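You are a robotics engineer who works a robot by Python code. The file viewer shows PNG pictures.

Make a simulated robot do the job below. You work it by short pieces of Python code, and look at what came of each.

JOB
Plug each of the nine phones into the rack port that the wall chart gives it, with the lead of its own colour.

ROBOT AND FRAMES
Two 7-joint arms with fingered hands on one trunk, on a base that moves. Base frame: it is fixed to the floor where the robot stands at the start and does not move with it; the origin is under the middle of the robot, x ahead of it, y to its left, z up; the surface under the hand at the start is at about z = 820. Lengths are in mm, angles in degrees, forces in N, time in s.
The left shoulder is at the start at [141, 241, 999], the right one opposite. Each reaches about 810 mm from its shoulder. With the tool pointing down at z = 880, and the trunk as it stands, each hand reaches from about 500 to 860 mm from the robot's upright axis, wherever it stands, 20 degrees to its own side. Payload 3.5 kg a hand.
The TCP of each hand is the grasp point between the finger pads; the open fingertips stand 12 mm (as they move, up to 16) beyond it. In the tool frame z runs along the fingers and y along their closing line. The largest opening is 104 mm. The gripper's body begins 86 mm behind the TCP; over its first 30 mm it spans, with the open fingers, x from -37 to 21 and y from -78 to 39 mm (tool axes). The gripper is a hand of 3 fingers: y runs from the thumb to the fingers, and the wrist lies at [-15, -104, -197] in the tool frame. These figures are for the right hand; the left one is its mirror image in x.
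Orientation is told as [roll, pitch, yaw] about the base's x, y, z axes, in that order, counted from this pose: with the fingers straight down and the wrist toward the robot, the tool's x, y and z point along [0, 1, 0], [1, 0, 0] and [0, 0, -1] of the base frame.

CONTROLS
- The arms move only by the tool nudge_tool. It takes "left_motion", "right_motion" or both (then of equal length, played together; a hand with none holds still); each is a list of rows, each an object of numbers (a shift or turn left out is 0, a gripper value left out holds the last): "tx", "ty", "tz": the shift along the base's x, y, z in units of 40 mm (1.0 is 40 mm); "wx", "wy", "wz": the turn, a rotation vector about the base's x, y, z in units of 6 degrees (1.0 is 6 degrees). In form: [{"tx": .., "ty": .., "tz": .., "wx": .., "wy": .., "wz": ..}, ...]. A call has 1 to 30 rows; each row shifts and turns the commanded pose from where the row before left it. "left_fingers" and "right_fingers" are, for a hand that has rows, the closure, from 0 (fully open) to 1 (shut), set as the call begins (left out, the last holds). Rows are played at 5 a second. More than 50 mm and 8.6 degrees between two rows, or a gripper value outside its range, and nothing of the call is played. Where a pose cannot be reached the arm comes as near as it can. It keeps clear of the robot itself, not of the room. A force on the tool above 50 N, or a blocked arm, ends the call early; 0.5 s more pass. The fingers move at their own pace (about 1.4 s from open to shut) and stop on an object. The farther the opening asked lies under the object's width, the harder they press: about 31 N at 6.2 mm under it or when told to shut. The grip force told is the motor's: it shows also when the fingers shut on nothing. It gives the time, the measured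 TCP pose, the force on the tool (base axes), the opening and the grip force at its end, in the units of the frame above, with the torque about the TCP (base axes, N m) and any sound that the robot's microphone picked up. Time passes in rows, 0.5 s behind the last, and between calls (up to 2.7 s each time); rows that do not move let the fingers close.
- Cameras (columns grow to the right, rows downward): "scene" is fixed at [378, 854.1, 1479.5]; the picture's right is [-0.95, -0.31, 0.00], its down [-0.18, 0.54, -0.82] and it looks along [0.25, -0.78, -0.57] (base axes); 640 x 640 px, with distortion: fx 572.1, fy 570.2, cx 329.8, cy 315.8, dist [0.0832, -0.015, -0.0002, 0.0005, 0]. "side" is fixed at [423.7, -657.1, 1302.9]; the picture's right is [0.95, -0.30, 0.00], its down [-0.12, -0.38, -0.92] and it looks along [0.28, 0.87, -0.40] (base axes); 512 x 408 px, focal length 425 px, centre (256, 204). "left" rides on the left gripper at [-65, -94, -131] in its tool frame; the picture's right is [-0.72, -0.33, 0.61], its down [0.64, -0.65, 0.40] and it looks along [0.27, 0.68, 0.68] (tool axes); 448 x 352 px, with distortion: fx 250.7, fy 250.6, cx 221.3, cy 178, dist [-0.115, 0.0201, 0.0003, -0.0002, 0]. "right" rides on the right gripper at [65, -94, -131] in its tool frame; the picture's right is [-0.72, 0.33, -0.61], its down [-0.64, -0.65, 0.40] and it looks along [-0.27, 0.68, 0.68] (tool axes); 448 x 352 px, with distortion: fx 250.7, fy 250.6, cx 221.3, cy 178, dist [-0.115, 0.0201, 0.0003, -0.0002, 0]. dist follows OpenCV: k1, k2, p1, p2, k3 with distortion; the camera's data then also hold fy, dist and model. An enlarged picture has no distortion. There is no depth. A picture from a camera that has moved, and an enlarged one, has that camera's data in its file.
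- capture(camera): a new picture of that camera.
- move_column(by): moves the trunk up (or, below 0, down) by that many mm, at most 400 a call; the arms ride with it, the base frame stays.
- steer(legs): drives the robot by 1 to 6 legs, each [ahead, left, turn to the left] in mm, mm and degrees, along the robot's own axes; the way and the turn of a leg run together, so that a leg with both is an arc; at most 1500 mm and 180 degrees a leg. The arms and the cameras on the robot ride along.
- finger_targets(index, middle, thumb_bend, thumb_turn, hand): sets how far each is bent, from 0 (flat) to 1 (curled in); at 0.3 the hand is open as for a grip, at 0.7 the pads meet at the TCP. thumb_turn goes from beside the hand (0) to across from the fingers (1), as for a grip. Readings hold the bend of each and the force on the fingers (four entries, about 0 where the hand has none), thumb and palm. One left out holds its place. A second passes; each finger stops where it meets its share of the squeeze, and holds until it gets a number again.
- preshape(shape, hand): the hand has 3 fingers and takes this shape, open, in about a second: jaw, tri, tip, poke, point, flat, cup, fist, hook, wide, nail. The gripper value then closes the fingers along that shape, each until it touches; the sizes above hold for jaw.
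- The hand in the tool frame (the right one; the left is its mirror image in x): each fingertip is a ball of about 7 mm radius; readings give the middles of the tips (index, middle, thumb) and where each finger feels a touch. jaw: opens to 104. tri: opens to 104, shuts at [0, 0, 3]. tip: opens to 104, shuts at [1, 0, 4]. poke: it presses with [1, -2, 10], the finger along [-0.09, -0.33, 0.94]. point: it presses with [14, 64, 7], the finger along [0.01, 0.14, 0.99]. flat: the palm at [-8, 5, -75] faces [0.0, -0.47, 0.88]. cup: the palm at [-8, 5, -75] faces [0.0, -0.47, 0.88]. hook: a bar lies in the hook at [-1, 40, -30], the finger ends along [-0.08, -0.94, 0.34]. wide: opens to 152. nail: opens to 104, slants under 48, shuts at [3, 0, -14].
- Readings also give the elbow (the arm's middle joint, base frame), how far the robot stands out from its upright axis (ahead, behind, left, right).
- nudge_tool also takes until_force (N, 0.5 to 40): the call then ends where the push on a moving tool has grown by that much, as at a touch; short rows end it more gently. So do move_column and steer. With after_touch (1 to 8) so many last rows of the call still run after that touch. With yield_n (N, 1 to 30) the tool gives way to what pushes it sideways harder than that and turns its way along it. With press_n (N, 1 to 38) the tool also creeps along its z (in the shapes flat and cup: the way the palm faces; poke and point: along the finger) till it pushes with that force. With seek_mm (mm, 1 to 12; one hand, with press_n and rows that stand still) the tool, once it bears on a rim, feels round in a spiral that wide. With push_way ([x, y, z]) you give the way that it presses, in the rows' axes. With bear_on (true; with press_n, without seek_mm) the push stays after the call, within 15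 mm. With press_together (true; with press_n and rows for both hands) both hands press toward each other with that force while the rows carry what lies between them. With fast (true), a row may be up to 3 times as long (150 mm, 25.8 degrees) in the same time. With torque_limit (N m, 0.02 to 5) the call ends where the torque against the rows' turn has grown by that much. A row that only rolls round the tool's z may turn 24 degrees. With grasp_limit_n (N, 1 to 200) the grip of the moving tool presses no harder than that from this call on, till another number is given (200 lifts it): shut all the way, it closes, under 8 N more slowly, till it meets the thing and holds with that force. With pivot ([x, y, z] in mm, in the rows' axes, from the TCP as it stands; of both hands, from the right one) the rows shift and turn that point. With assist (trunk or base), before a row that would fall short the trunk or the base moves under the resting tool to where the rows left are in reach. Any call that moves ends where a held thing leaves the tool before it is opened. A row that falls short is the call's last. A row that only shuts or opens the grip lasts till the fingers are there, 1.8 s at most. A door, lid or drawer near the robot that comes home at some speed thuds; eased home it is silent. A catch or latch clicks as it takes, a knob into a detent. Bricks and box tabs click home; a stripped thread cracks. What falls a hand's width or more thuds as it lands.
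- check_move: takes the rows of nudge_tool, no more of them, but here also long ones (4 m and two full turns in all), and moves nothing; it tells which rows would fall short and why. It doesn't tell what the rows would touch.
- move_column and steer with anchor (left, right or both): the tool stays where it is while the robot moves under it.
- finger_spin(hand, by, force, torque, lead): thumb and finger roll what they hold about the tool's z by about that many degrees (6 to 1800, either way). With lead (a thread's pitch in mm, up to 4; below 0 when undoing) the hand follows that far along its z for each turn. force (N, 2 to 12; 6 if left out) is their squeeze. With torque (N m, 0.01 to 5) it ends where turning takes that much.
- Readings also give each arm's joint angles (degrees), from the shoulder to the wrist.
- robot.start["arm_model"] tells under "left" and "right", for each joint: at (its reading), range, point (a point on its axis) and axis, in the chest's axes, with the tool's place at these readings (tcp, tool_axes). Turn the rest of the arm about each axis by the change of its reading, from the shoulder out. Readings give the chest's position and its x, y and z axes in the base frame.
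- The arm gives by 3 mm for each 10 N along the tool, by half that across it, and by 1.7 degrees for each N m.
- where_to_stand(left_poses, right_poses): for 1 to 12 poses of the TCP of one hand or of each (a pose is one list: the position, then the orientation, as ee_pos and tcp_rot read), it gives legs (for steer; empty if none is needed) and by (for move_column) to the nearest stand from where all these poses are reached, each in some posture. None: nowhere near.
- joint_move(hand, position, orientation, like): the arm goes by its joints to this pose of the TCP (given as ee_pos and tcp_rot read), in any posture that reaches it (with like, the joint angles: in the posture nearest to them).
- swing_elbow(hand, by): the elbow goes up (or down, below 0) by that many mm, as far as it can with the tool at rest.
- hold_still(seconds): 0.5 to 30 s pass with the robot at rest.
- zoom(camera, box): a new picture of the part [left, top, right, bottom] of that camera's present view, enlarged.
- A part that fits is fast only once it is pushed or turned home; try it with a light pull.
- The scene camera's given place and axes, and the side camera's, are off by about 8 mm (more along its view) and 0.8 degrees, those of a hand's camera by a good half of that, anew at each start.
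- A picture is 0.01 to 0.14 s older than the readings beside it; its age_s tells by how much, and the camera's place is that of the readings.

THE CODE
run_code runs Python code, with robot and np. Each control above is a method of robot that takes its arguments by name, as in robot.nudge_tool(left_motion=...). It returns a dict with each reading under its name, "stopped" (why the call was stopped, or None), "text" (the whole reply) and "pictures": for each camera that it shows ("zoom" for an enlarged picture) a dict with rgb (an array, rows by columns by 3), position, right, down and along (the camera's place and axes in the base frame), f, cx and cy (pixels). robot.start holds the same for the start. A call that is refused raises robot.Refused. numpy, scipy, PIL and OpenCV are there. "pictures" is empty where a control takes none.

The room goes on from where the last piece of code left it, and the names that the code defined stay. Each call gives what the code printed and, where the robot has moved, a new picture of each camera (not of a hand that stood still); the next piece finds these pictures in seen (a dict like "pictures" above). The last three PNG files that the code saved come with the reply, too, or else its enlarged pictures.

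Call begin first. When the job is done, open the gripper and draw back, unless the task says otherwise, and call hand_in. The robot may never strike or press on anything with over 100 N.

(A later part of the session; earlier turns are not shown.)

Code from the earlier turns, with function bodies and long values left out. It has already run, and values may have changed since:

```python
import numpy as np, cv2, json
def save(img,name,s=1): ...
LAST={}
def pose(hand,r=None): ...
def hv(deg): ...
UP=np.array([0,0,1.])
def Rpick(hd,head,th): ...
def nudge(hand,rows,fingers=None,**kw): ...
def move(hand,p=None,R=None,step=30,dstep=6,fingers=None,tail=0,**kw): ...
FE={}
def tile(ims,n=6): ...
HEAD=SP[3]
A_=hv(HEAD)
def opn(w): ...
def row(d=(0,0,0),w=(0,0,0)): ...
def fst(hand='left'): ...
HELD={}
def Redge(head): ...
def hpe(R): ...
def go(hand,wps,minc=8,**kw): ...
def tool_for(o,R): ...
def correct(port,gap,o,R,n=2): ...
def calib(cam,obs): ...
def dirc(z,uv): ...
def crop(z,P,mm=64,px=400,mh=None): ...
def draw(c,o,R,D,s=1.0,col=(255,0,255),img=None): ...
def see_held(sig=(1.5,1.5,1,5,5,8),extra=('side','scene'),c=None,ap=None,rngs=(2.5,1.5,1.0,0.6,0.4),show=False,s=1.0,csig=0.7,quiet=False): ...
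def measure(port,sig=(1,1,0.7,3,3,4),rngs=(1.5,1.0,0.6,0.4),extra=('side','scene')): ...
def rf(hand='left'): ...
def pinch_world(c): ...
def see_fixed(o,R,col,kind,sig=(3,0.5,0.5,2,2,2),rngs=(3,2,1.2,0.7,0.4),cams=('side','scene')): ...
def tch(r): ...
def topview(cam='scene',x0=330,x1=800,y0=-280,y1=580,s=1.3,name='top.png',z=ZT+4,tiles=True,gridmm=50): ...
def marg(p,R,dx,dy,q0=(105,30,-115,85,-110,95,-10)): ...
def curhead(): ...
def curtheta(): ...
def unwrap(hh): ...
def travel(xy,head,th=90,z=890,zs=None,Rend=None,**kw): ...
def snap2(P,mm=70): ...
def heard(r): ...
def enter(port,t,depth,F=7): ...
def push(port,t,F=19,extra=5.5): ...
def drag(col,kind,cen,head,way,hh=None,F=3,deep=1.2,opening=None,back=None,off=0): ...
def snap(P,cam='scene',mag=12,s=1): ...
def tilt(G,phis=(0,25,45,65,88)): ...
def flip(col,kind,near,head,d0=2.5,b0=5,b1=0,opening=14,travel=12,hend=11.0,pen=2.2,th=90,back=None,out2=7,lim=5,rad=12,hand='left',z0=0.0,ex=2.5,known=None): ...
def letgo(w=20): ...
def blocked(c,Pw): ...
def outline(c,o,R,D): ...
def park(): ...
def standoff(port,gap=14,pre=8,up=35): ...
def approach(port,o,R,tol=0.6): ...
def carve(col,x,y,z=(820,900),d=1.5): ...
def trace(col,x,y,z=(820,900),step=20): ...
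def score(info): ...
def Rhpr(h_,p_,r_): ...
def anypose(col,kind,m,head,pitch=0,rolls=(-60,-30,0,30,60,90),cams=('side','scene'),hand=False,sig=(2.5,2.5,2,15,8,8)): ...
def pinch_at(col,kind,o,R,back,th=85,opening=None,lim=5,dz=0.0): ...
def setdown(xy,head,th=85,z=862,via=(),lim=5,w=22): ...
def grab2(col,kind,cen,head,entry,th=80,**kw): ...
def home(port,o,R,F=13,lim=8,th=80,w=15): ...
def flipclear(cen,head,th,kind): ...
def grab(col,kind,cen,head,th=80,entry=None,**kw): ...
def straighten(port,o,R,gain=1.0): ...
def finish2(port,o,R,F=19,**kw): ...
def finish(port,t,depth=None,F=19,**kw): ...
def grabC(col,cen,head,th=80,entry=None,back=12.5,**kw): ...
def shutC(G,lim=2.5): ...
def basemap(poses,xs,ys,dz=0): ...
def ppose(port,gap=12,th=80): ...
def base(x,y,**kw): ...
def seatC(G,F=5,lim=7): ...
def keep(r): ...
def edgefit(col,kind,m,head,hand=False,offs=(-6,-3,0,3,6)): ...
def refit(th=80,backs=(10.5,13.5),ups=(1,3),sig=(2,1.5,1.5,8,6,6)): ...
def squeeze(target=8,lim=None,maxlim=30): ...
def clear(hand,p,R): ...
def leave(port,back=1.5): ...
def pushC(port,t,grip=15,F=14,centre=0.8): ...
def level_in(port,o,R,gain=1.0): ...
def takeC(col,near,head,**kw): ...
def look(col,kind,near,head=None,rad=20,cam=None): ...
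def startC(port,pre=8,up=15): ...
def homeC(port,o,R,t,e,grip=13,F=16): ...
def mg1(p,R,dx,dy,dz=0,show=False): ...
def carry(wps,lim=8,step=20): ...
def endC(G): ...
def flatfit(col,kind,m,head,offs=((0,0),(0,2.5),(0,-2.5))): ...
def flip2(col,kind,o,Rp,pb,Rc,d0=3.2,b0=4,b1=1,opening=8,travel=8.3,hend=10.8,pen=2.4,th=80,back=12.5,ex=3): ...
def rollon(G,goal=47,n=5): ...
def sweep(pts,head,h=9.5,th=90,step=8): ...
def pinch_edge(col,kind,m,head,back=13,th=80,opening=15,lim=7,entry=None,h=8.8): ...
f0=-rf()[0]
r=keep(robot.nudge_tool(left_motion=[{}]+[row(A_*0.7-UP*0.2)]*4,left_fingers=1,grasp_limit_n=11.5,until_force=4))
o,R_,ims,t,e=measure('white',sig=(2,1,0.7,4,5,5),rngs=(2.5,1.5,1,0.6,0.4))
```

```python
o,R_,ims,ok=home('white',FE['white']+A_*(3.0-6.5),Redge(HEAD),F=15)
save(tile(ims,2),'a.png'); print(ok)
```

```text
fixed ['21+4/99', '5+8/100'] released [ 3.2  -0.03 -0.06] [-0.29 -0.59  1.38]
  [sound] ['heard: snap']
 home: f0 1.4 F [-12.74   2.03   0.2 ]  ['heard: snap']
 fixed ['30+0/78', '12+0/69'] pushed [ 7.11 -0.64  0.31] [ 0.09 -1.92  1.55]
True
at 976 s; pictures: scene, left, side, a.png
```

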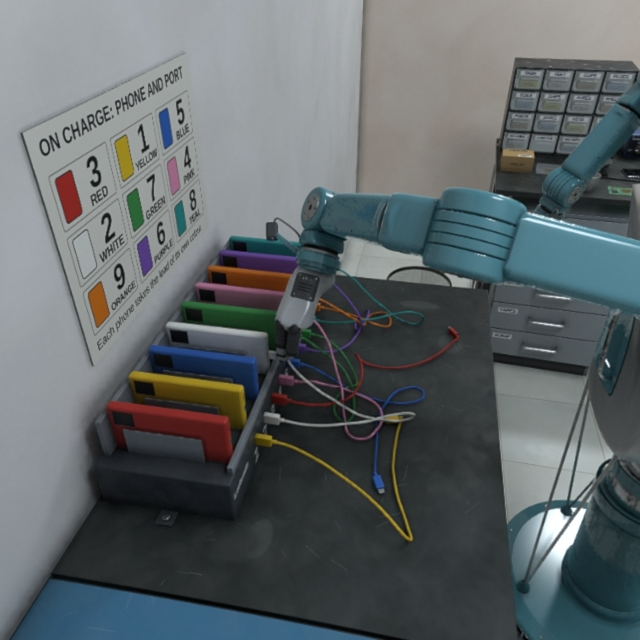

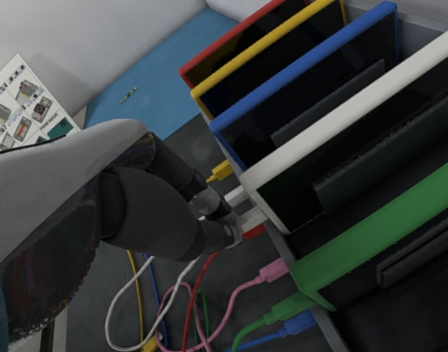

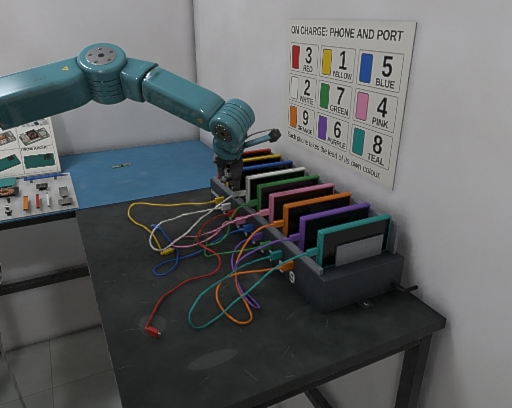

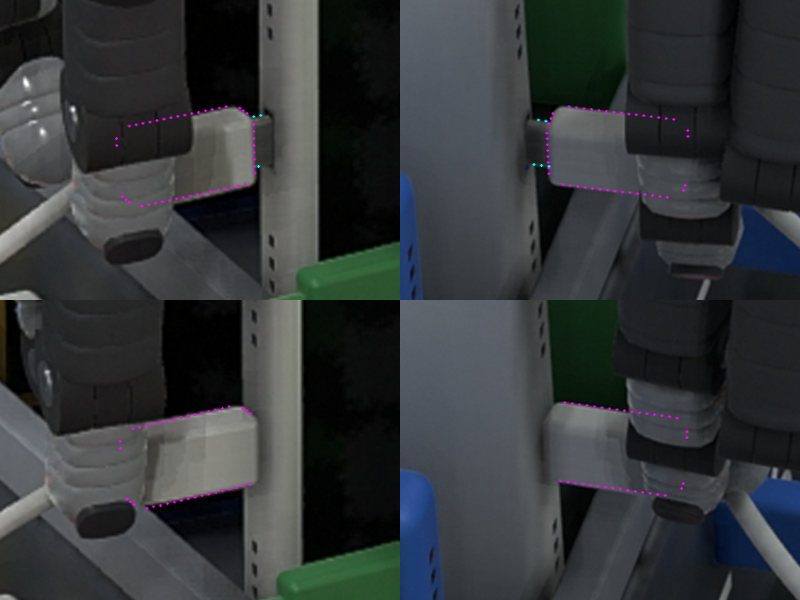

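```python
ims=leave('white',back=2.5); save(tile(ims,2),'a.png')
park(); topview(x0=380,x1=720,y0=30,y1=450,s=2.3)
trace('white',(440,620),(150,330)); trace('yellow',(410,560),(150,420)); trace('pink',(480,560),(130,280)); trace('blue',(440,560),(70,330))
```

```text
fixed ['34+0/78', '35+0/69'] left alone [ 7.13 -0.83  0.31] [ 0.1  -1.08 -0.93]
 | (470,195 h51) (470,214 h39) (470,162 h20) | (490,171 h20) (490,190 h8) (490,215 h58) (490,233 h49) | (510,189 h22) (510,201 h15) (510,233 h54) | (530,209 h22) (530,243 h54) | (550,212 h36) (550,228 h25) (550,235 h63) (550,259 h52) | (570,213 h51) (570,227 h69) (570,246 h30) (570,267 h49) | (590,216 h66) (590,262 h35) (590,274 h48) (590,222 h73) | (610,214 h77) (610,275 h43) | 
(420,382 h7) (420,390 h21) (420,397 h25) | (440,340 h2) (440,368 h49) (440,393 h38) | (460,296 h3) (460,315 h69) (460,328 h63) (460,380 h41) | (480,176 h4) (480,192 h1) (480,203 h1) (480,368 h41) | (500,182 h4) (500,190 h4) (500,357 h41) | (520,349 h41) | (540,342 h43) | 
 | (510,181 h12) (510,188 h26) (510,207 h0) (510,221 h5) | (530,166 h17) (530,181 h33) (530,238 h1) | (550,163 h20) (550,177 h33) (550,233 h4) | 
 | (470,92 h1) (470,109 h16) (470,132 h2) (470,175 h72) (470,199 h60) (470,182 h75) (470,315 h3) | (490,105 h3) (490,120 h15) (490,141 h2) (490,165 h49) (490,185 h42) (490,289 h4) (490,302 h2) | (510,147 h4) (510,157 h6) (510,163 h14) (510,176 h11) (510,193 h6) (510,204 h3) | (530,146 h3) | (550,147 h8) |
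at 983 s; pictures: scene, left, side, a.png, top.png
```

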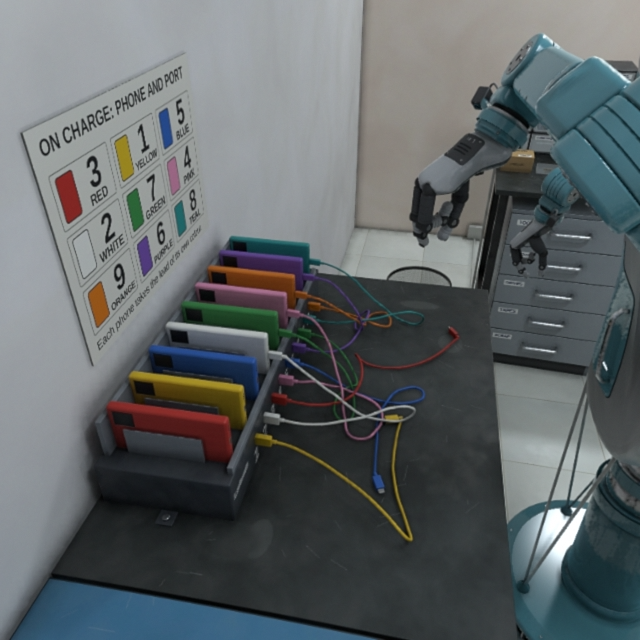

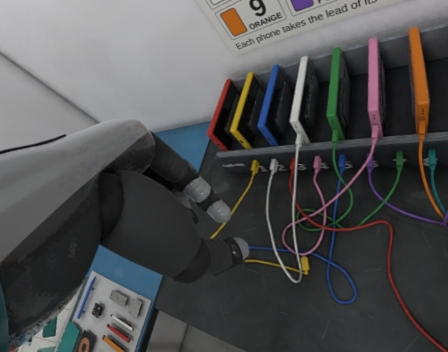

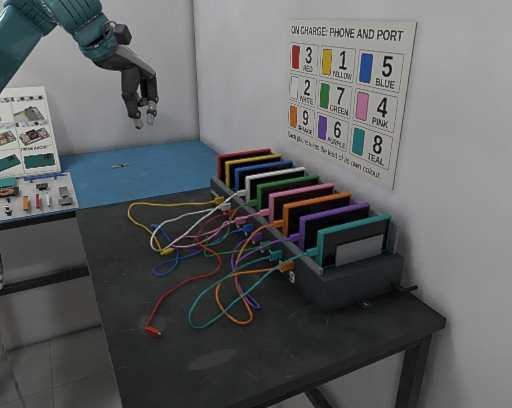

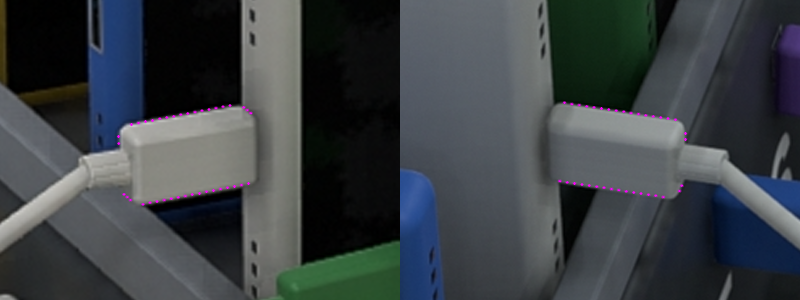

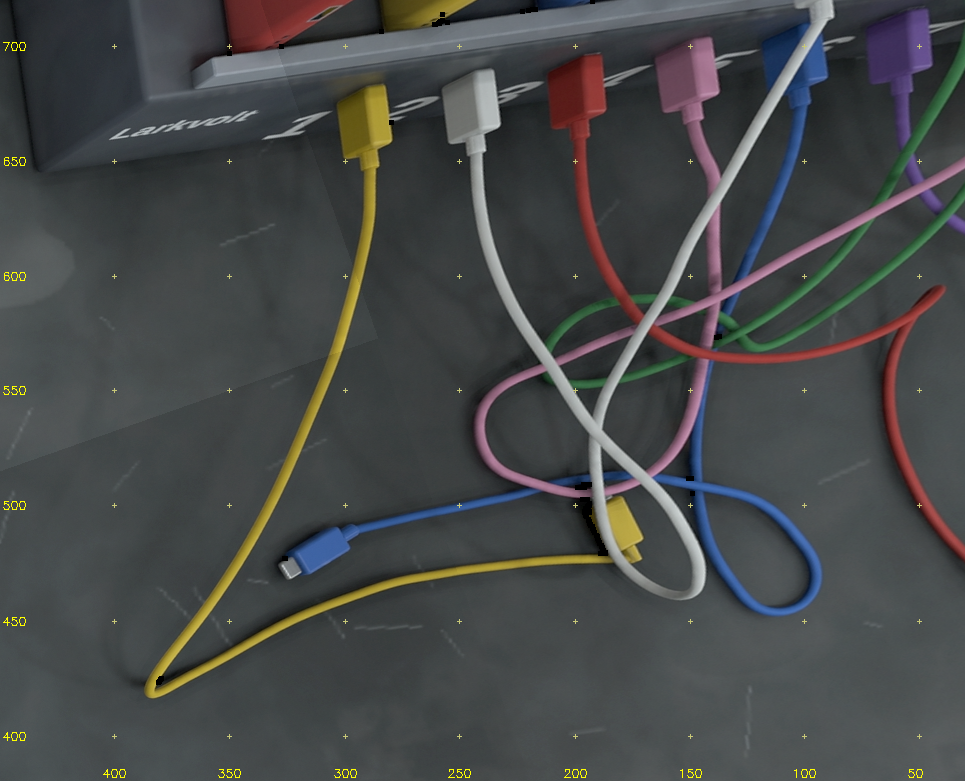

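```python
def flipC(col,near,head,th=80,entry=None):
    cen,hd_=look(col,'C',near,head,rad=10); flipclear(cen,hd_,th,'C'); u=-np.cross(UP,hv(hd_)); q=cen-u*7
    if entry is None: travel(q[:2],hd_,th,z=850,fingers=opn(8),step=40,dstep=8)
    else:
        travel(entry,hd_,th,z=846,fingers=opn(8),step=40,dstep=8); go('left',[([q[0],q[1],846],Rpick('left',hd_,th))],step=10)
    nudge('left',[{}]*2)
    o,R,pb,Rc,ims=flatfit(col,'C',cen,hd_,offs=((0,0),))
    tp=LAST['left_fingertips']; op=2*(-tp[2][1]-7.8); op=(op+8)/2
    G=flip2(col,'C',o,R,pb,Rc,opening=op,th=th); globals()['G']=G
    ph,o,R,im2=tilt(G); G['ph']=ph
    if 8<ph<56: im2=rollon(G,goal=55,n=4)
    save(tile(ims+im2,3),'b.png'); return G
def closeC(G):
    nudge('left',[row(G['u']*1+UP*0.6),row(G['u']*1+UP*0.4),{}],fingers=1,grasp_limit_n=2.5); fst()
    ph,o,R,ims=tilt(G)
    if 50<ph<79 or pose('left')[0][2]>833.2:
        dz=max(0,pose('left')[0][2]-831.3)
        nudge('left',[row(-UP*dz/2),row(-UP*dz/2+G['u']*0.6)]+[row(G['u']*(1.2 if ph<79 else 0))]*2+[{}],fingers=1,grasp_limit_n=2.5); fst()
        ph,o,R,ims=tilt(G)
    G['ph']=ph
    if not 74<ph<102: save(tile(ims,3),'a.png'); raise RuntimeError('not upright')
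    nudge('left',[{}]*2,fingers=1,grasp_limit_n=7); nudge('left',[row(UP*3),row(UP*6),{}]); fst()
    HELD['col']=G['col']; HELD['kind']='C'; o,R,im2=refit(); save(tile(ims+im2,3),'a.png')
G=flipC('blue',(480,311),121)
if 45<G['ph']<100: closeC(G)
```

```text
scene blue C centre [480.   311.3  823.51] [121.36  -0.53  -0.25] 1.4 ['80+28/129']
  side blue C centre [480.22 311.18 823.49] [120.76  -0.57  -0.1 ] 0.99 ['57+14/111']
  flat blue mid [480.15 311.31 823.36] [121.49  -0.17  -1.17] ['40+29/127', '65+15/111', '68+28/129'] dcam [-0.57 -0.63  0.06]
  pos [481.4, 310.0, 835.9] F [0.9, 0.0, 5.6] w 4.8 G 0.0 ff [0.0, 0.0, 0.0, 0.1, 4.5, 0.0] tips [-0.7, 11.0, 3.5] [0.2, -11.3, 3.7]
  tilt 34 ['33+28/128', '19+2/98', '55+26/129'] pivot moved 0.1 z 0.0 thumb 4.6 11.9 index -17.7 11.8
  pos [483.8, 311.3, 834.0] F [1.3, 0.3, 0.4] w 7.3 G 0.1 ff [0.3, 0.0, 0.0, 0.0, 1.1, 0.0] tips [-0.7, 11.0, 3.5] [-0.3, -12.8, 3.0]
  tilt 48 ['45+29/129', '28+1/104', '48+27/129'] pivot moved -0.4 z 0.1 thumb 9.0 10.6 index -14.8 9.7
  pos [484.5, 311.9, 833.3] F [0.0, -0.3, 0.5] w 9.9 G 3.5 ff [0.6, 0.0, 0.0, 0.1, 0.8, 0.0] tips [-0.7, 11.0, 3.5] [0.2, -12.0, 2.8]
  tilt 59 ['40+27/127', '34+0/101', '50+27/129'] pivot moved -1.3 z 0.0 thumb 11.1 10.9 index -11.8 9.9
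  pos [488.0, 313.4, 833.6] F [-0.4, -0.5, 0.5] w 7.3 G 3.0 ff [0.6, 0.1, 0.0, 0.0, 0.5, 0.0] tips [-1.6, 6.8, 3.0] [-1.4, -7.9, 2.2]
  tilt 75 ['27+27/127', '13+4/107', '29+26/132'] pivot moved -1.5 z 1.2 thumb 10.4 12.5 index -4.3 11.5
  pos [488.0, 314.5, 832.1] F [0.1, 0.4, -0.1] w 7.3 G 2.3 ff [0.3, 0.1, 0.0, 0.0, 0.3, 0.1] tips [-1.6, 6.8, 3.0] [0.3, -8.3, 1.8]
  tilt 76 ['29+28/127', '15+1/98', '29+25/134'] pivot moved 0.4 z -0.8 thumb 11.2 10.6 index -3.9 9.4
  pos [487.8, 314.6, 839.5] F [-0.7, -0.9, -0.6] w 7.3 G 7.0 ff [3.4, 0.0, 0.1, 0.0, 3.4, 0.0] tips [-1.9, 6.4, 2.4] [-0.6, -5.9, 1.1]
 held theta 81.3 skew -11.8 roll 11.0 pinch in plug [-11.94   1.59   1.35] ['28+19/128', '22+0/106', '29+26/135'] | world [483.61 325.88 835.99] [109.8    1.02  12.2 ] dcam [-0.11  0.59  0.21]
at 998 s; pictures: scene, left, side, b.png, a.png
```

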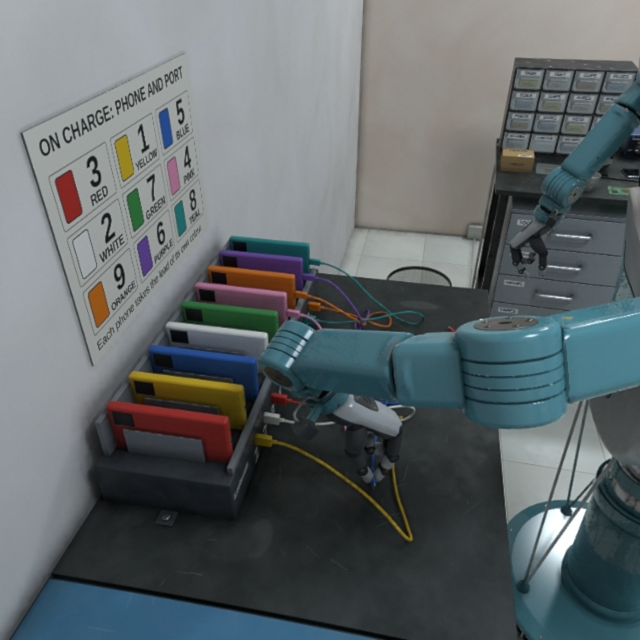

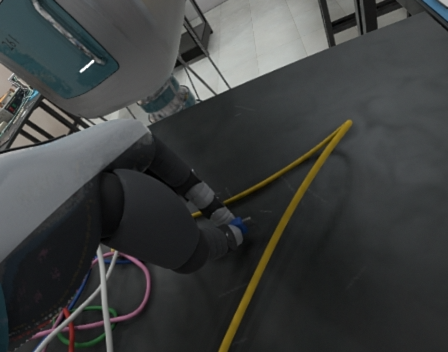

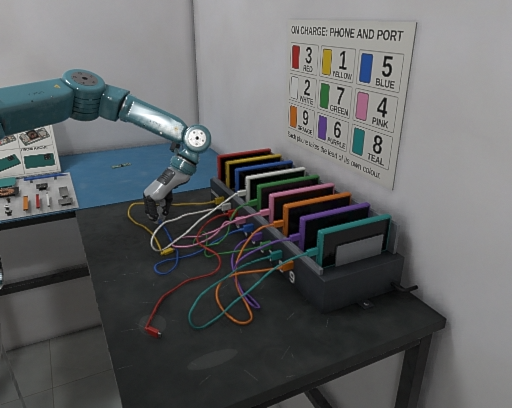

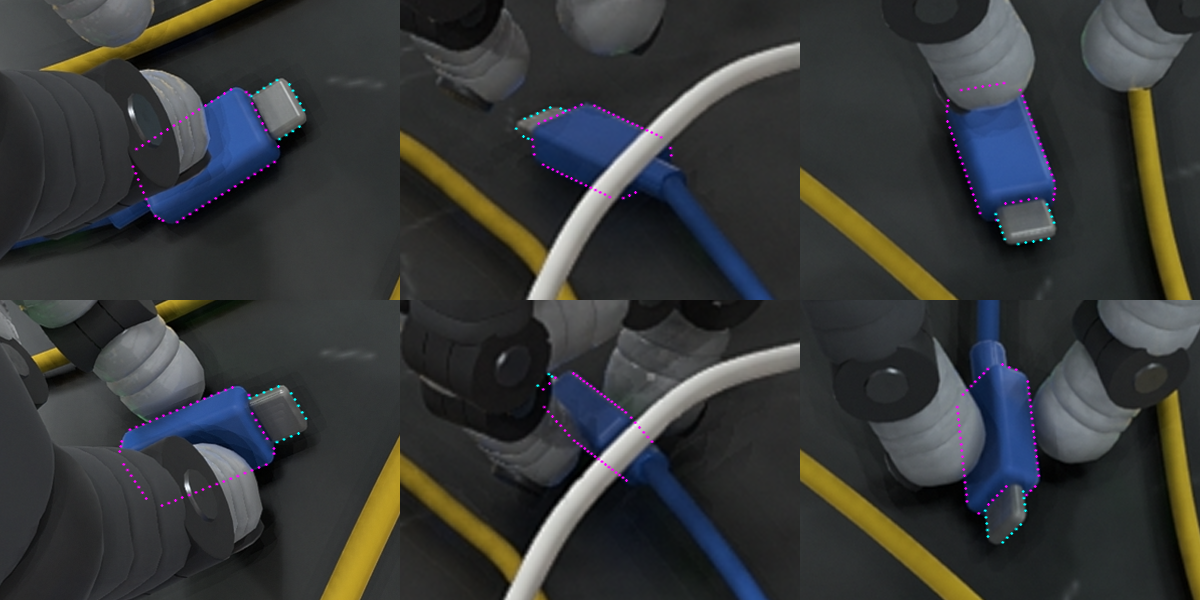

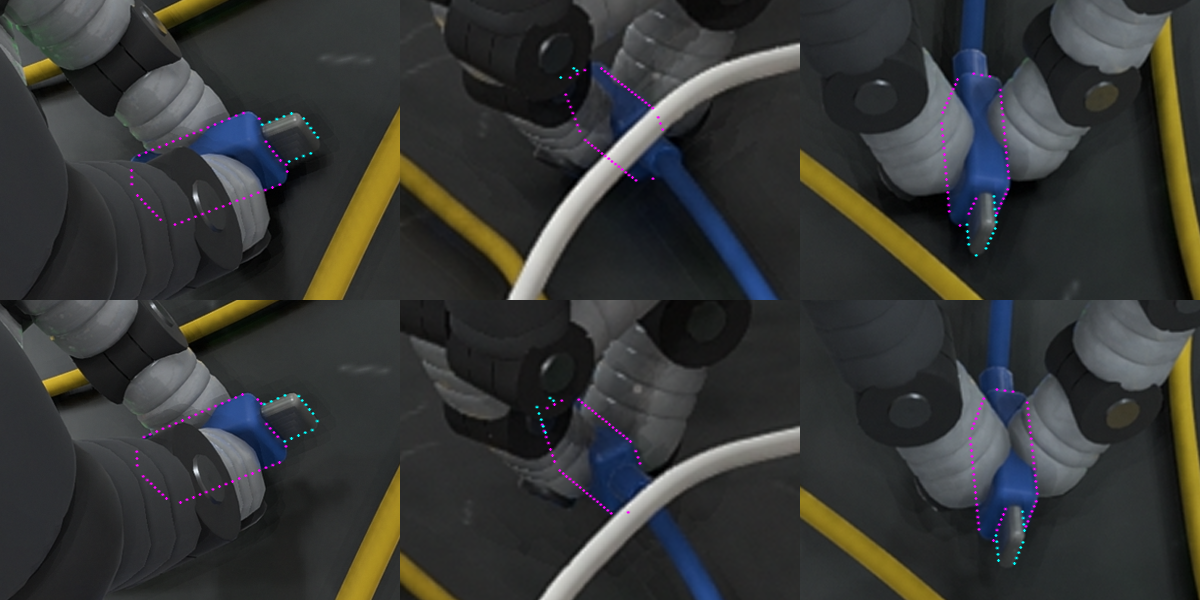

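```python
carry([(490,305,885,115,85),(505,295,905,70,85),(530,290,950,30,82),(560,278,975,14,80),(598,265,965,16,80)],lim=8); fst()
o,R_,ims,t,e=standoff('blue',gap=10,pre=8,up=15); fst()
save(tile(ims,3),'a.png')
```

```text
pos [599.3, 264.4, 965.9] F [0.1, 0.5, 0.3] w 6.9 G 7.7 ff [4.1, 0.0, 0.1, 0.0, 4.1, 0.0] tips [-1.2, 6.1, 3.4] [-0.2, -5.9, 1.8]
 held theta 85.8 skew -10.8 roll 10.0 pinch in plug [-12.53   0.94   0.66] ['21+26/128', '7+16/122', '25+19/119'] | world [611.97 266.41 962.23] [4.8  5.8  8.63] dcam [-0.42 -0.16  0.61]
 end clearance (-3.7, 'thMCP', 'ph white')
 held theta 84.5 skew -9.5 roll 10.4 pinch in plug [-12.34   1.21   0.79] ['20+26/128', '19+1/119', '39+17/119'] | world [660.88 274.3  929.45] [ 9.9  -0.63  0.49] dcam [ 0.19 -0.11  0.08]
  >> tip vs port (in,left,up) [-9.93  1.38 -0.23] turn (roll,pitch down,yaw) [-0.5   0.62  1.74]
  pos [648.6, 271.7, 933.7] F [-0.6, -1.2, 0.4] w 6.9 G 7.9 ff [4.1, 0.0, 0.0, 0.1, 4.1, 0.0] tips [-1.2, 6.1, 3.4] [-0.2, -5.9, 1.8]
at 1004 s; pictures: scene, left, side, a.png
```

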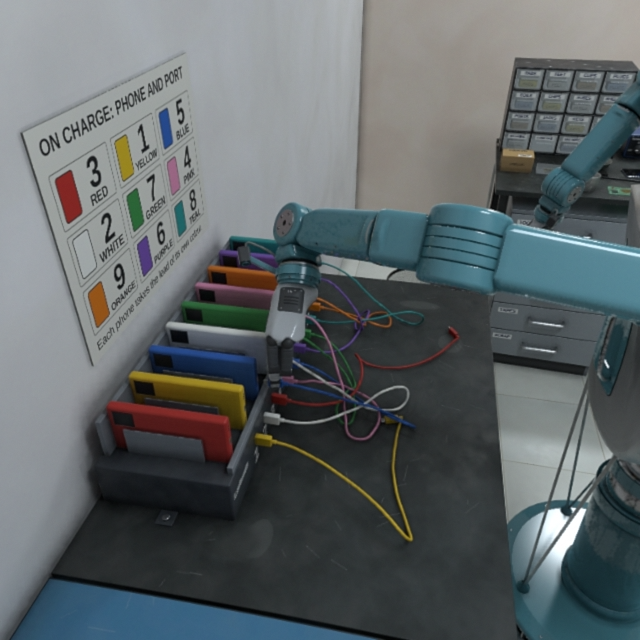

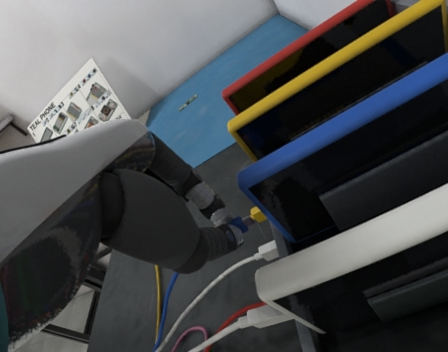

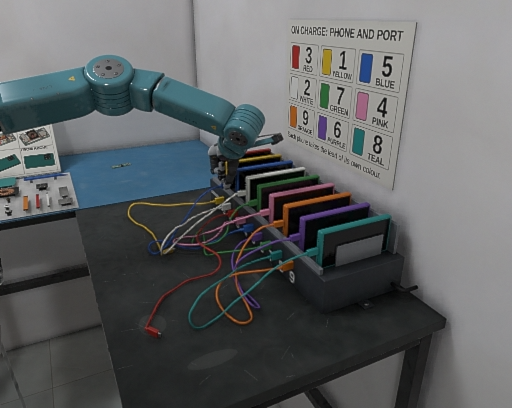

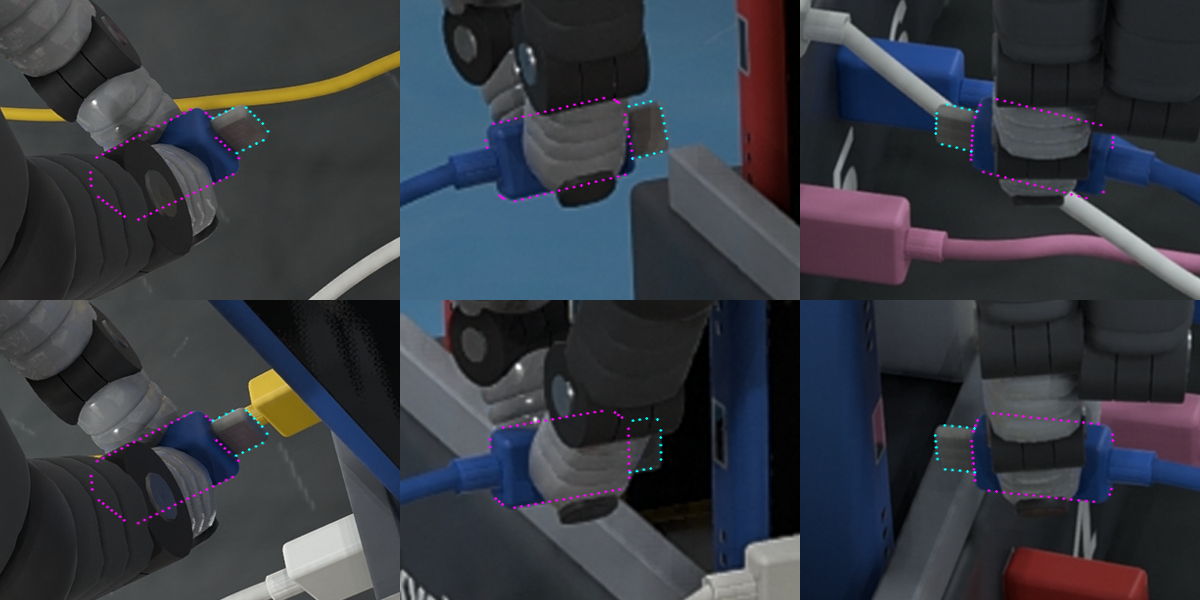

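```python
nudge('left',[row(-A_*12+UP*6)]*3)
Rw=Redge(12); ow=np.array([505,300,826.])+Rw[:,0]*12; p1,R1=tool_for(ow,Rw)
go('left',[([560,290,950],R1),([p1[0],p1[1],900],R1),(p1+UP*5,R1)],step=20,fingers=1,grasp_limit_n=7)
keep(robot.nudge_tool(left_motion=[row(-UP*1)]*6,until_force=3)); fst()
o,R_,ims,c=see_held(sig=(1.5,1.5,1,6,6,6))
nudge('left',[{}]*3,fingers=opn(13)); fst()
o,R_,im2=anypose('blue','C',o-R_[:,0]*11,hpe(R_)[0],rolls=(90,70,110),hand=True,sig=(1.5,1,1.5,10,5,4))
save(tile(ims+im2,3),'a.png')
```

```text
pos [504.0, 297.0, 831.0] F [-0.4, 0.0, 1.1] w 7.9 G 7.2 ff [3.7, 0.0, 0.1, 0.1, 4.8, 0.0] tips [-0.8, 5.2, 2.7] [-0.9, -5.4, 1.5]
 held theta 82.2 skew -4.7 roll 11.1 pinch in plug [-12.72   0.72   0.59] ['27+29/127', '14+3/119', '15+29/117'] | world [515.99 301.39 826.92] [17.36 -1.7   0.85] dcam [-0.07  0.04  0.14]
  pos [504.0, 297.0, 831.1] F [-0.3, -0.2, 1.3] w 13.6 G 0.0 ff [0.2, 0.0, 0.0, 0.0, 1.6, 0.0] tips [-1.4, 8.5, 2.1] [-1.0, -8.1, 1.3]
  pose blue C mid [506.38 298.51 827.74] [34.2  -1.19 83.09] ['20+23/116', '11+1/116', '22+28/128'] dcam [ 0.1  -0.14 -0.22]
at 1011 s; pictures: scene, left, side, a.png
```

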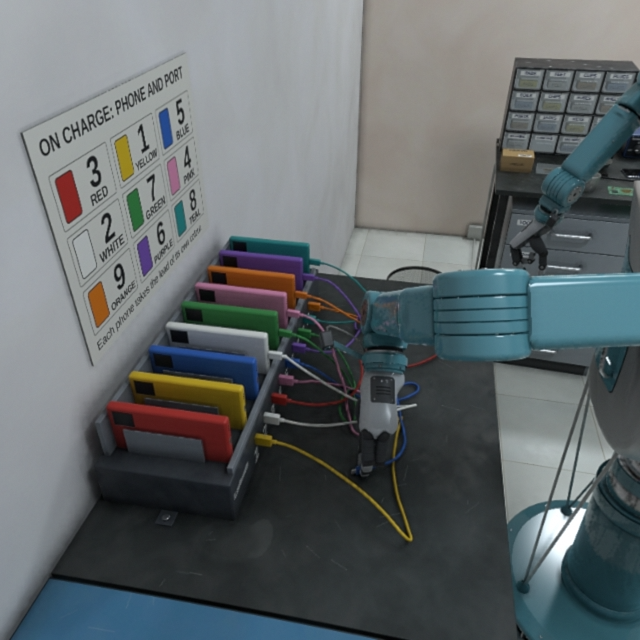

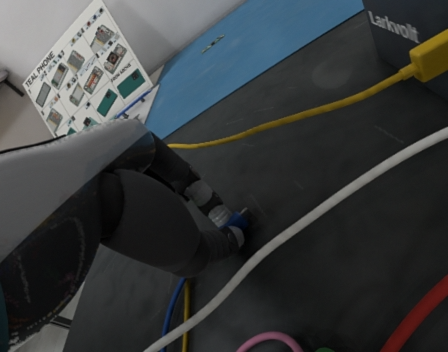

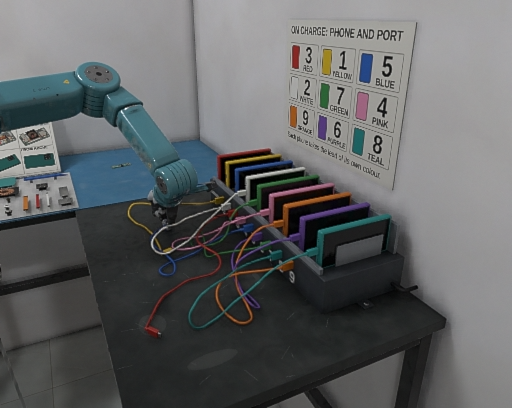

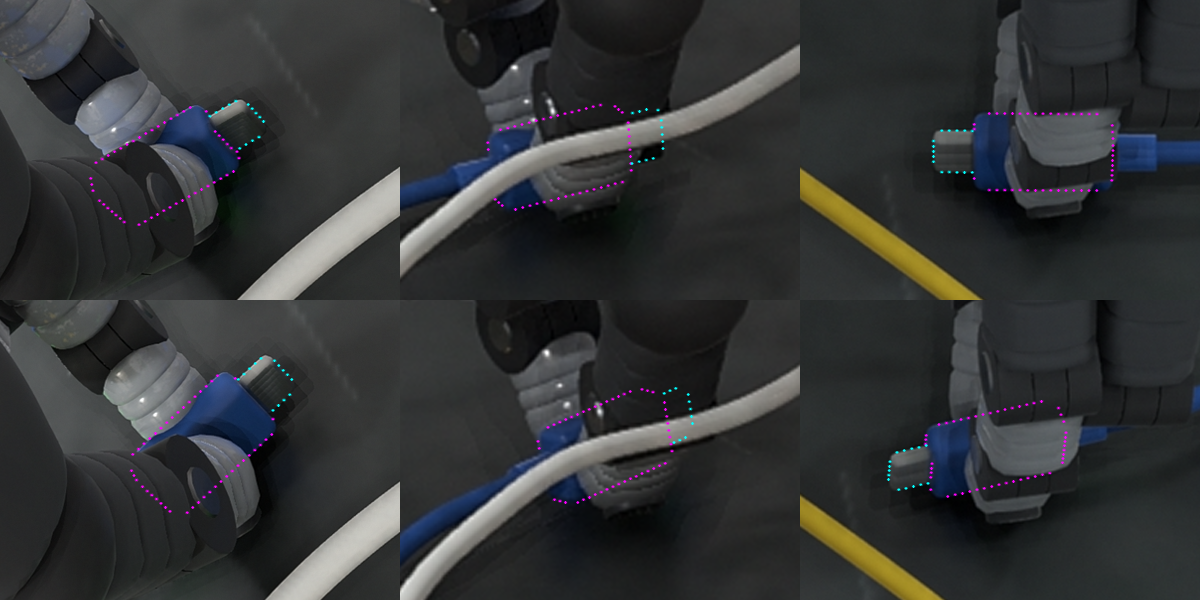

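```python
nudge('left',[row(UP*0.7),{},{}],fingers=opn(22)); fst()
p,Rt=pose('left'); pin=p+Rt@np.array([0,0,3.7]); R1=Rpick('left',34,80); pin[2]=829.5
move('left',pin-R1@np.array([0,0,3.7]),R1,dstep=4,tail=2); fst()
o,R_,im2=anypose('blue','C',(506,299,826),36,rolls=(90,45,0,135),hand=True,sig=(2.5,2.5,2.5,15,8,8))
save(tile(im2,3),'a.png')
```

```text
pos [504.6, 298.7, 836.8] F [-0.3, 3.1, 8.1] w 23.7 G 0.1 ff [0.0, 0.1, 0.0, 0.0, 8.3, 0.1] tips [0.3, 17.4, 3.6] [-0.3, -20.3, 4.0]
SHORT [-0.25  4.23  0.04] [ 0.33 -0.14  0.1 ]
  pos [504.5, 294.9, 833.1] F [-0.7, -1.6, 6.5] w 23.3 G 0.1 ff [0.0, 0.1, 0.0, 0.0, 6.5, 0.0] tips [0.3, 17.4, 3.6] [1.5, -23.2, 3.0]
  pose blue C mid [506.76 305.43 823.35] [54.71 -0.42  5.91] ['49+4/133', '43+0/111', '43+16/127'] dcam [ 0.02  0.69 -0.06]
at 1014 s; pictures: scene, left, side, a.png
```

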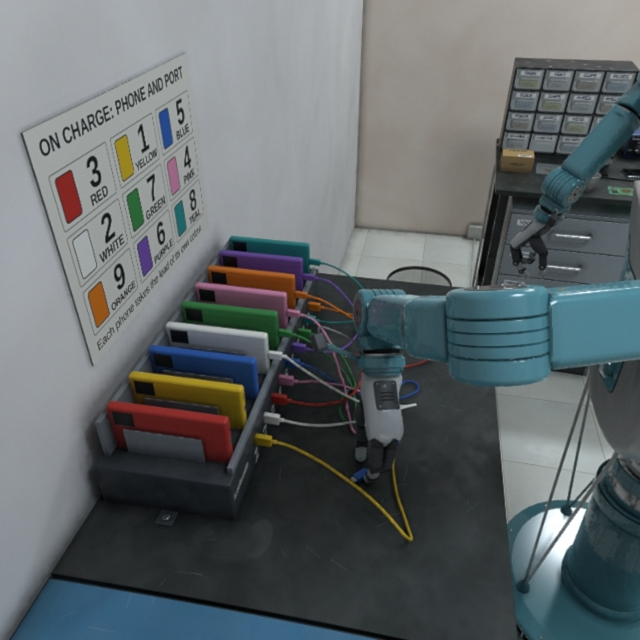

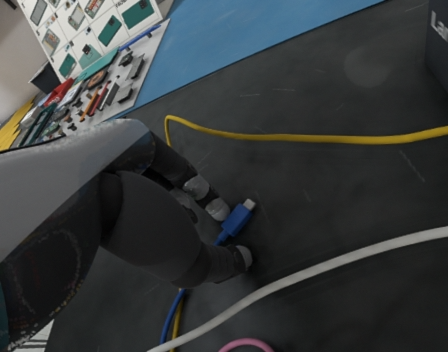

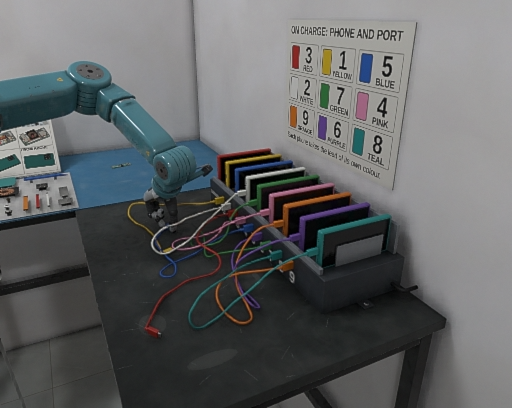

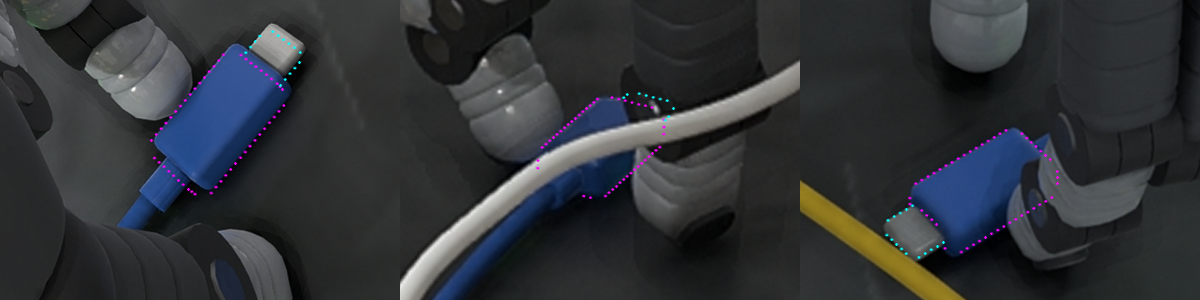

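```python
nudge('left',[row(UP*6),row(UP*8),row(UP*6)])
def flipC(col,near,head,th=80,entry=None,opening=11,goal=46,local=False):
    if local: cen,hd_=np.array([near[0],near[1],823.5]),head
    else: cen,hd_=look(col,'C',near,head,rad=10)
    flipclear(cen,hd_,th,'C'); u=-np.cross(UP,hv(hd_)); q=cen-u*5
    if local: go('left',[([q[0],q[1],851],Rpick('left',hd_,th))],step=10,fingers=opn(opening))
    elif entry is None: travel(q[:2],hd_,th,z=851,fingers=opn(opening),step=40,dstep=8)
    else:
        travel(entry,hd_,th,z=846,fingers=opn(opening),step=40,dstep=8); go('left',[([q[0],q[1],846],Rpick('left',hd_,th))],step=10)
    nudge('left',[{}]*3)
    o,R,pb,Rc,ims=flatfit(col,'C',cen,hd_,offs=((0,0),(3,0),(-3,0)))
    tp=LAST['left_fingertips']; op=2*(-tp[2][1]-7.8); op=(op+opening)/2
    G=flip2(col,'C',o,R,pb,Rc,opening=op,th=th); globals()['G']=G
    ph,o,R,im2=tilt(G); G['ph']=ph
    if 8<ph<goal: im2=rollon(G,goal=goal,n=4)
    save(tile(ims+im2,3),'b.png'); return G
G=flipC('blue',(508,307),55,local=True)
```

```text
flat blue mid [506.31 306.61 823.37] [54.32 -0.69  1.2 ] ['32+29/127', '69+16/110', '69+24/129'] dcam [-0.34  0.1  -0.01]
  pos [502.7, 306.4, 834.3] F [0.6, 0.0, -0.5] w 9.7 G 0.0 ff [0.0, 0.0, 0.0, 0.0, 0.1, 0.0] tips [-1.1, 13.3, 3.7] [1.4, -15.5, 3.0]
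  tilt 10 ['45+21/127', '37+5/111', '56+26/128'] pivot moved -3.8 z 0.3 thumb 10.3 10.5 index -18.5 9.7
  pos [503.4, 305.7, 833.7] F [0.0, 0.4, -0.1] w 8.7 G 0.0 ff [0.0, 0.0, 0.1, 0.0, 0.0, 0.0] tips [-1.1, 13.3, 3.7] [-0.1, -14.2, 3.4]
  tilt 7 ['47+29/128', '42+4/111', '57+28/128'] pivot moved -1.6 z -0.1 thumb 9.0 10.4 index -18.4 9.8
at 1021 s; pictures: scene, left, side, b.png
```

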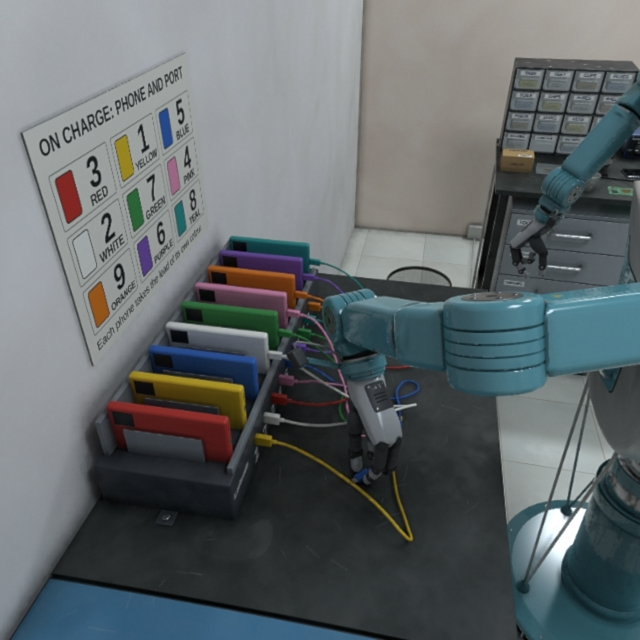

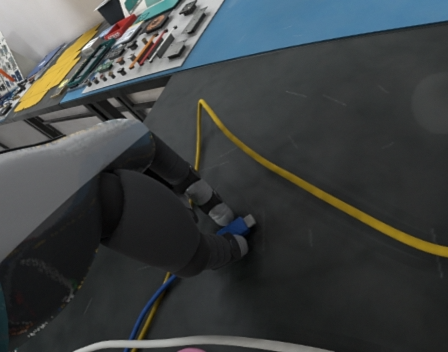

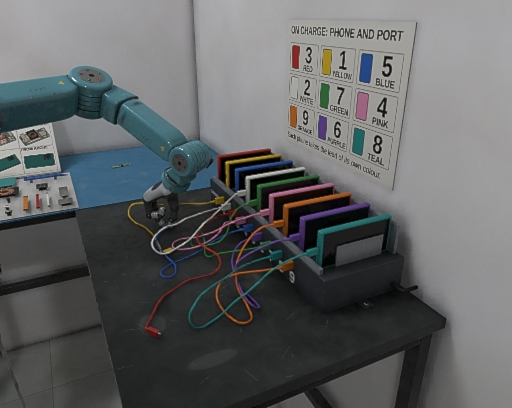

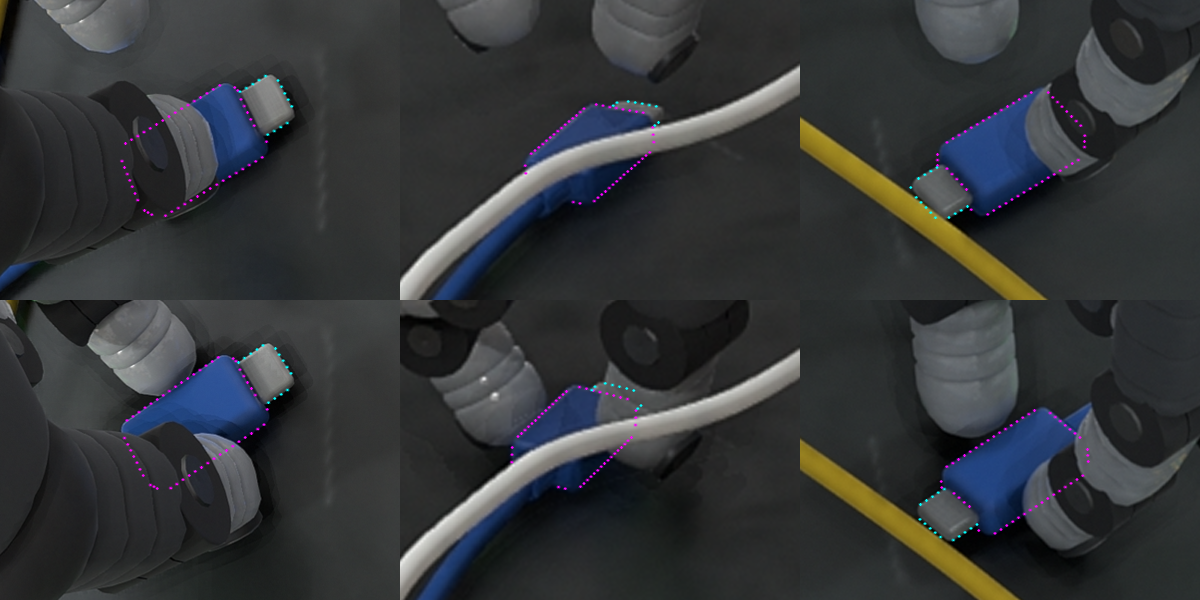

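```python
def flipC(col,near,head,th=80,entry=None,opening=11,goal=46,local=False,d0=3.7,trav=6,hend=11.6):
    if local: cen,hd_=np.array([near[0],near[1],823.5]),head
    else: cen,hd_=look(col,'C',near,head,rad=10)
    flipclear(cen,hd_,th,'C'); u=-np.cross(UP,hv(hd_)); q=cen-u*8
    if local: go('left',[([q[0],q[1],848],Rpick('left',hd_,th))],step=10,fingers=opn(opening))
    elif entry is None: travel(q[:2],hd_,th,z=848,fingers=opn(opening),step=40,dstep=8)
    else:
        travel(entry,hd_,th,z=846,fingers=opn(opening),step=40,dstep=8); go('left',[([q[0],q[1],846],Rpick('left',hd_,th))],step=10)
    nudge('left',[{}]*3)
    o,R,pb,Rc,ims=flatfit(col,'C',cen,hd_,offs=((0,0),(3,0),(-3,0)))
    tp=LAST['left_fingertips']; op=2*(-tp[2][1]-7.8); print('  thumb',tp[2],'index',tp[0]); op=(op+opening)/2
    G=flip2(col,'C',o,R,pb,Rc,opening=op,th=th,d0=d0,travel=trav,hend=hend); globals()['G']=G
    ph,o,R,im2=tilt(G); G['ph']=ph
    if (8<ph or LAST['left_finger forces'][4]>2) and ph<goal: im2=rollon(G,goal=goal,n=5)
    save(tile(ims+im2,3),'b.png'); return G
def rollon(G,goal=47,n=5):
    ims=[]
    for k in range(n):
        f=LAST['left_finger forces'][4]
        nudge('left',[row(G['u']*0.75-UP*(0.1 if f>4 else 0.4))]*2); fst()
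        ph,o,R,ims=tilt(G); G['ph']=ph
        if ph>goal or (ph<12 and LAST['left_finger forces'][4]<1): break
    return ims
nudge('left',[row(UP*6),row(UP*7)])
G=flipC('blue',(505,307),54,local=True)
```

```text
flat blue mid [504.52 307.48 823.45] [56.81 -0.64  0.27] ['39+29/127', '49+10/109', '69+26/128'] dcam [ 0.18 -0.83 -0.25]
  thumb [-0.1, -14.2, 3.4] index [-1.1, 13.3, 3.7]
  pos [498.5, 308.7, 835.8] F [0.1, -0.1, 3.2] w 11.1 G 0.0 ff [0.1, 0.1, 0.1, 0.1, 2.7, 0.0] tips [-1.1, 13.3, 3.7] [1.4, -15.4, 3.5]
  tilt 33 ['35+29/128', '43+0/110', '61+27/131'] pivot moved 0.2 z -0.1 thumb 4.7 13.5 index -24.0 13.1
  pos [499.8, 308.9, 834.8] F [-0.2, 0.1, 2.3] w 11.2 G 0.1 ff [0.1, 0.1, 0.1, 0.0, 2.3, 0.0] tips [-1.1, 13.3, 3.7] [0.3, -12.7, 2.3]
  tilt 16 ['41+29/128', '30+0/111', '48+28/128'] pivot moved 0.0 z 0.2 thumb 2.6 13.2 index -23.3 11.5
  pos [500.4, 307.6, 834.8] F [0.8, -0.8, 3.2] w 10.8 G 0.0 ff [0.0, 0.1, 0.1, 0.1, 3.5, 0.0] tips [-1.1, 13.3, 3.7] [0.4, -14.1, 3.2]
  tilt 35 ['38+29/128', '49+0/110', '63+26/131'] pivot moved 0.1 z -0.2 thumb 6.0 11.9 index -21.4 11.0
  pos [502.0, 306.7, 833.4] F [0.6, -0.8, 3.3] w 9.9 G 0.0 ff [0.0, 0.0, 0.0, 0.1, 3.3, 0.1] tips [-1.1, 13.3, 3.7] [0.4, -14.1, 3.2]
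  tilt 42 ['46+29/128', '47+0/112', '73+26/136'] pivot moved -0.1 z -0.2 thumb 7.8 11.3 index -19.6 10.4
  pos [502.2, 306.4, 832.9] F [0.0, -0.5, 1.7] w 9.8 G 0.1 ff [1.5, 0.1, 0.0, 0.0, 0.6, 0.0] tips [-1.1, 13.3, 3.7] [0.4, -14.1, 3.2]
  tilt 39 ['50+29/128', '50+5/111', '59+26/133'] pivot moved -2.7 z -0.0 thumb 11.1 10.0 index -16.3 9.1
  pos [504.6, 305.5, 831.7] F [-0.6, -0.4, 2.4] w 11.8 G 0.2 ff [0.5, 0.0, 0.0, 0.1, 1.6, 0.0] tips [-1.1, 12.3, 4.2] [0.0, -12.4, 3.3]
  tilt 51 ['51+28/128', '44+3/111', '63+27/129'] pivot moved -2.8 z -0.1 thumb 10.4 8.7 index -14.3 7.4
at 1032 s; pictures: scene, side, b.png
```

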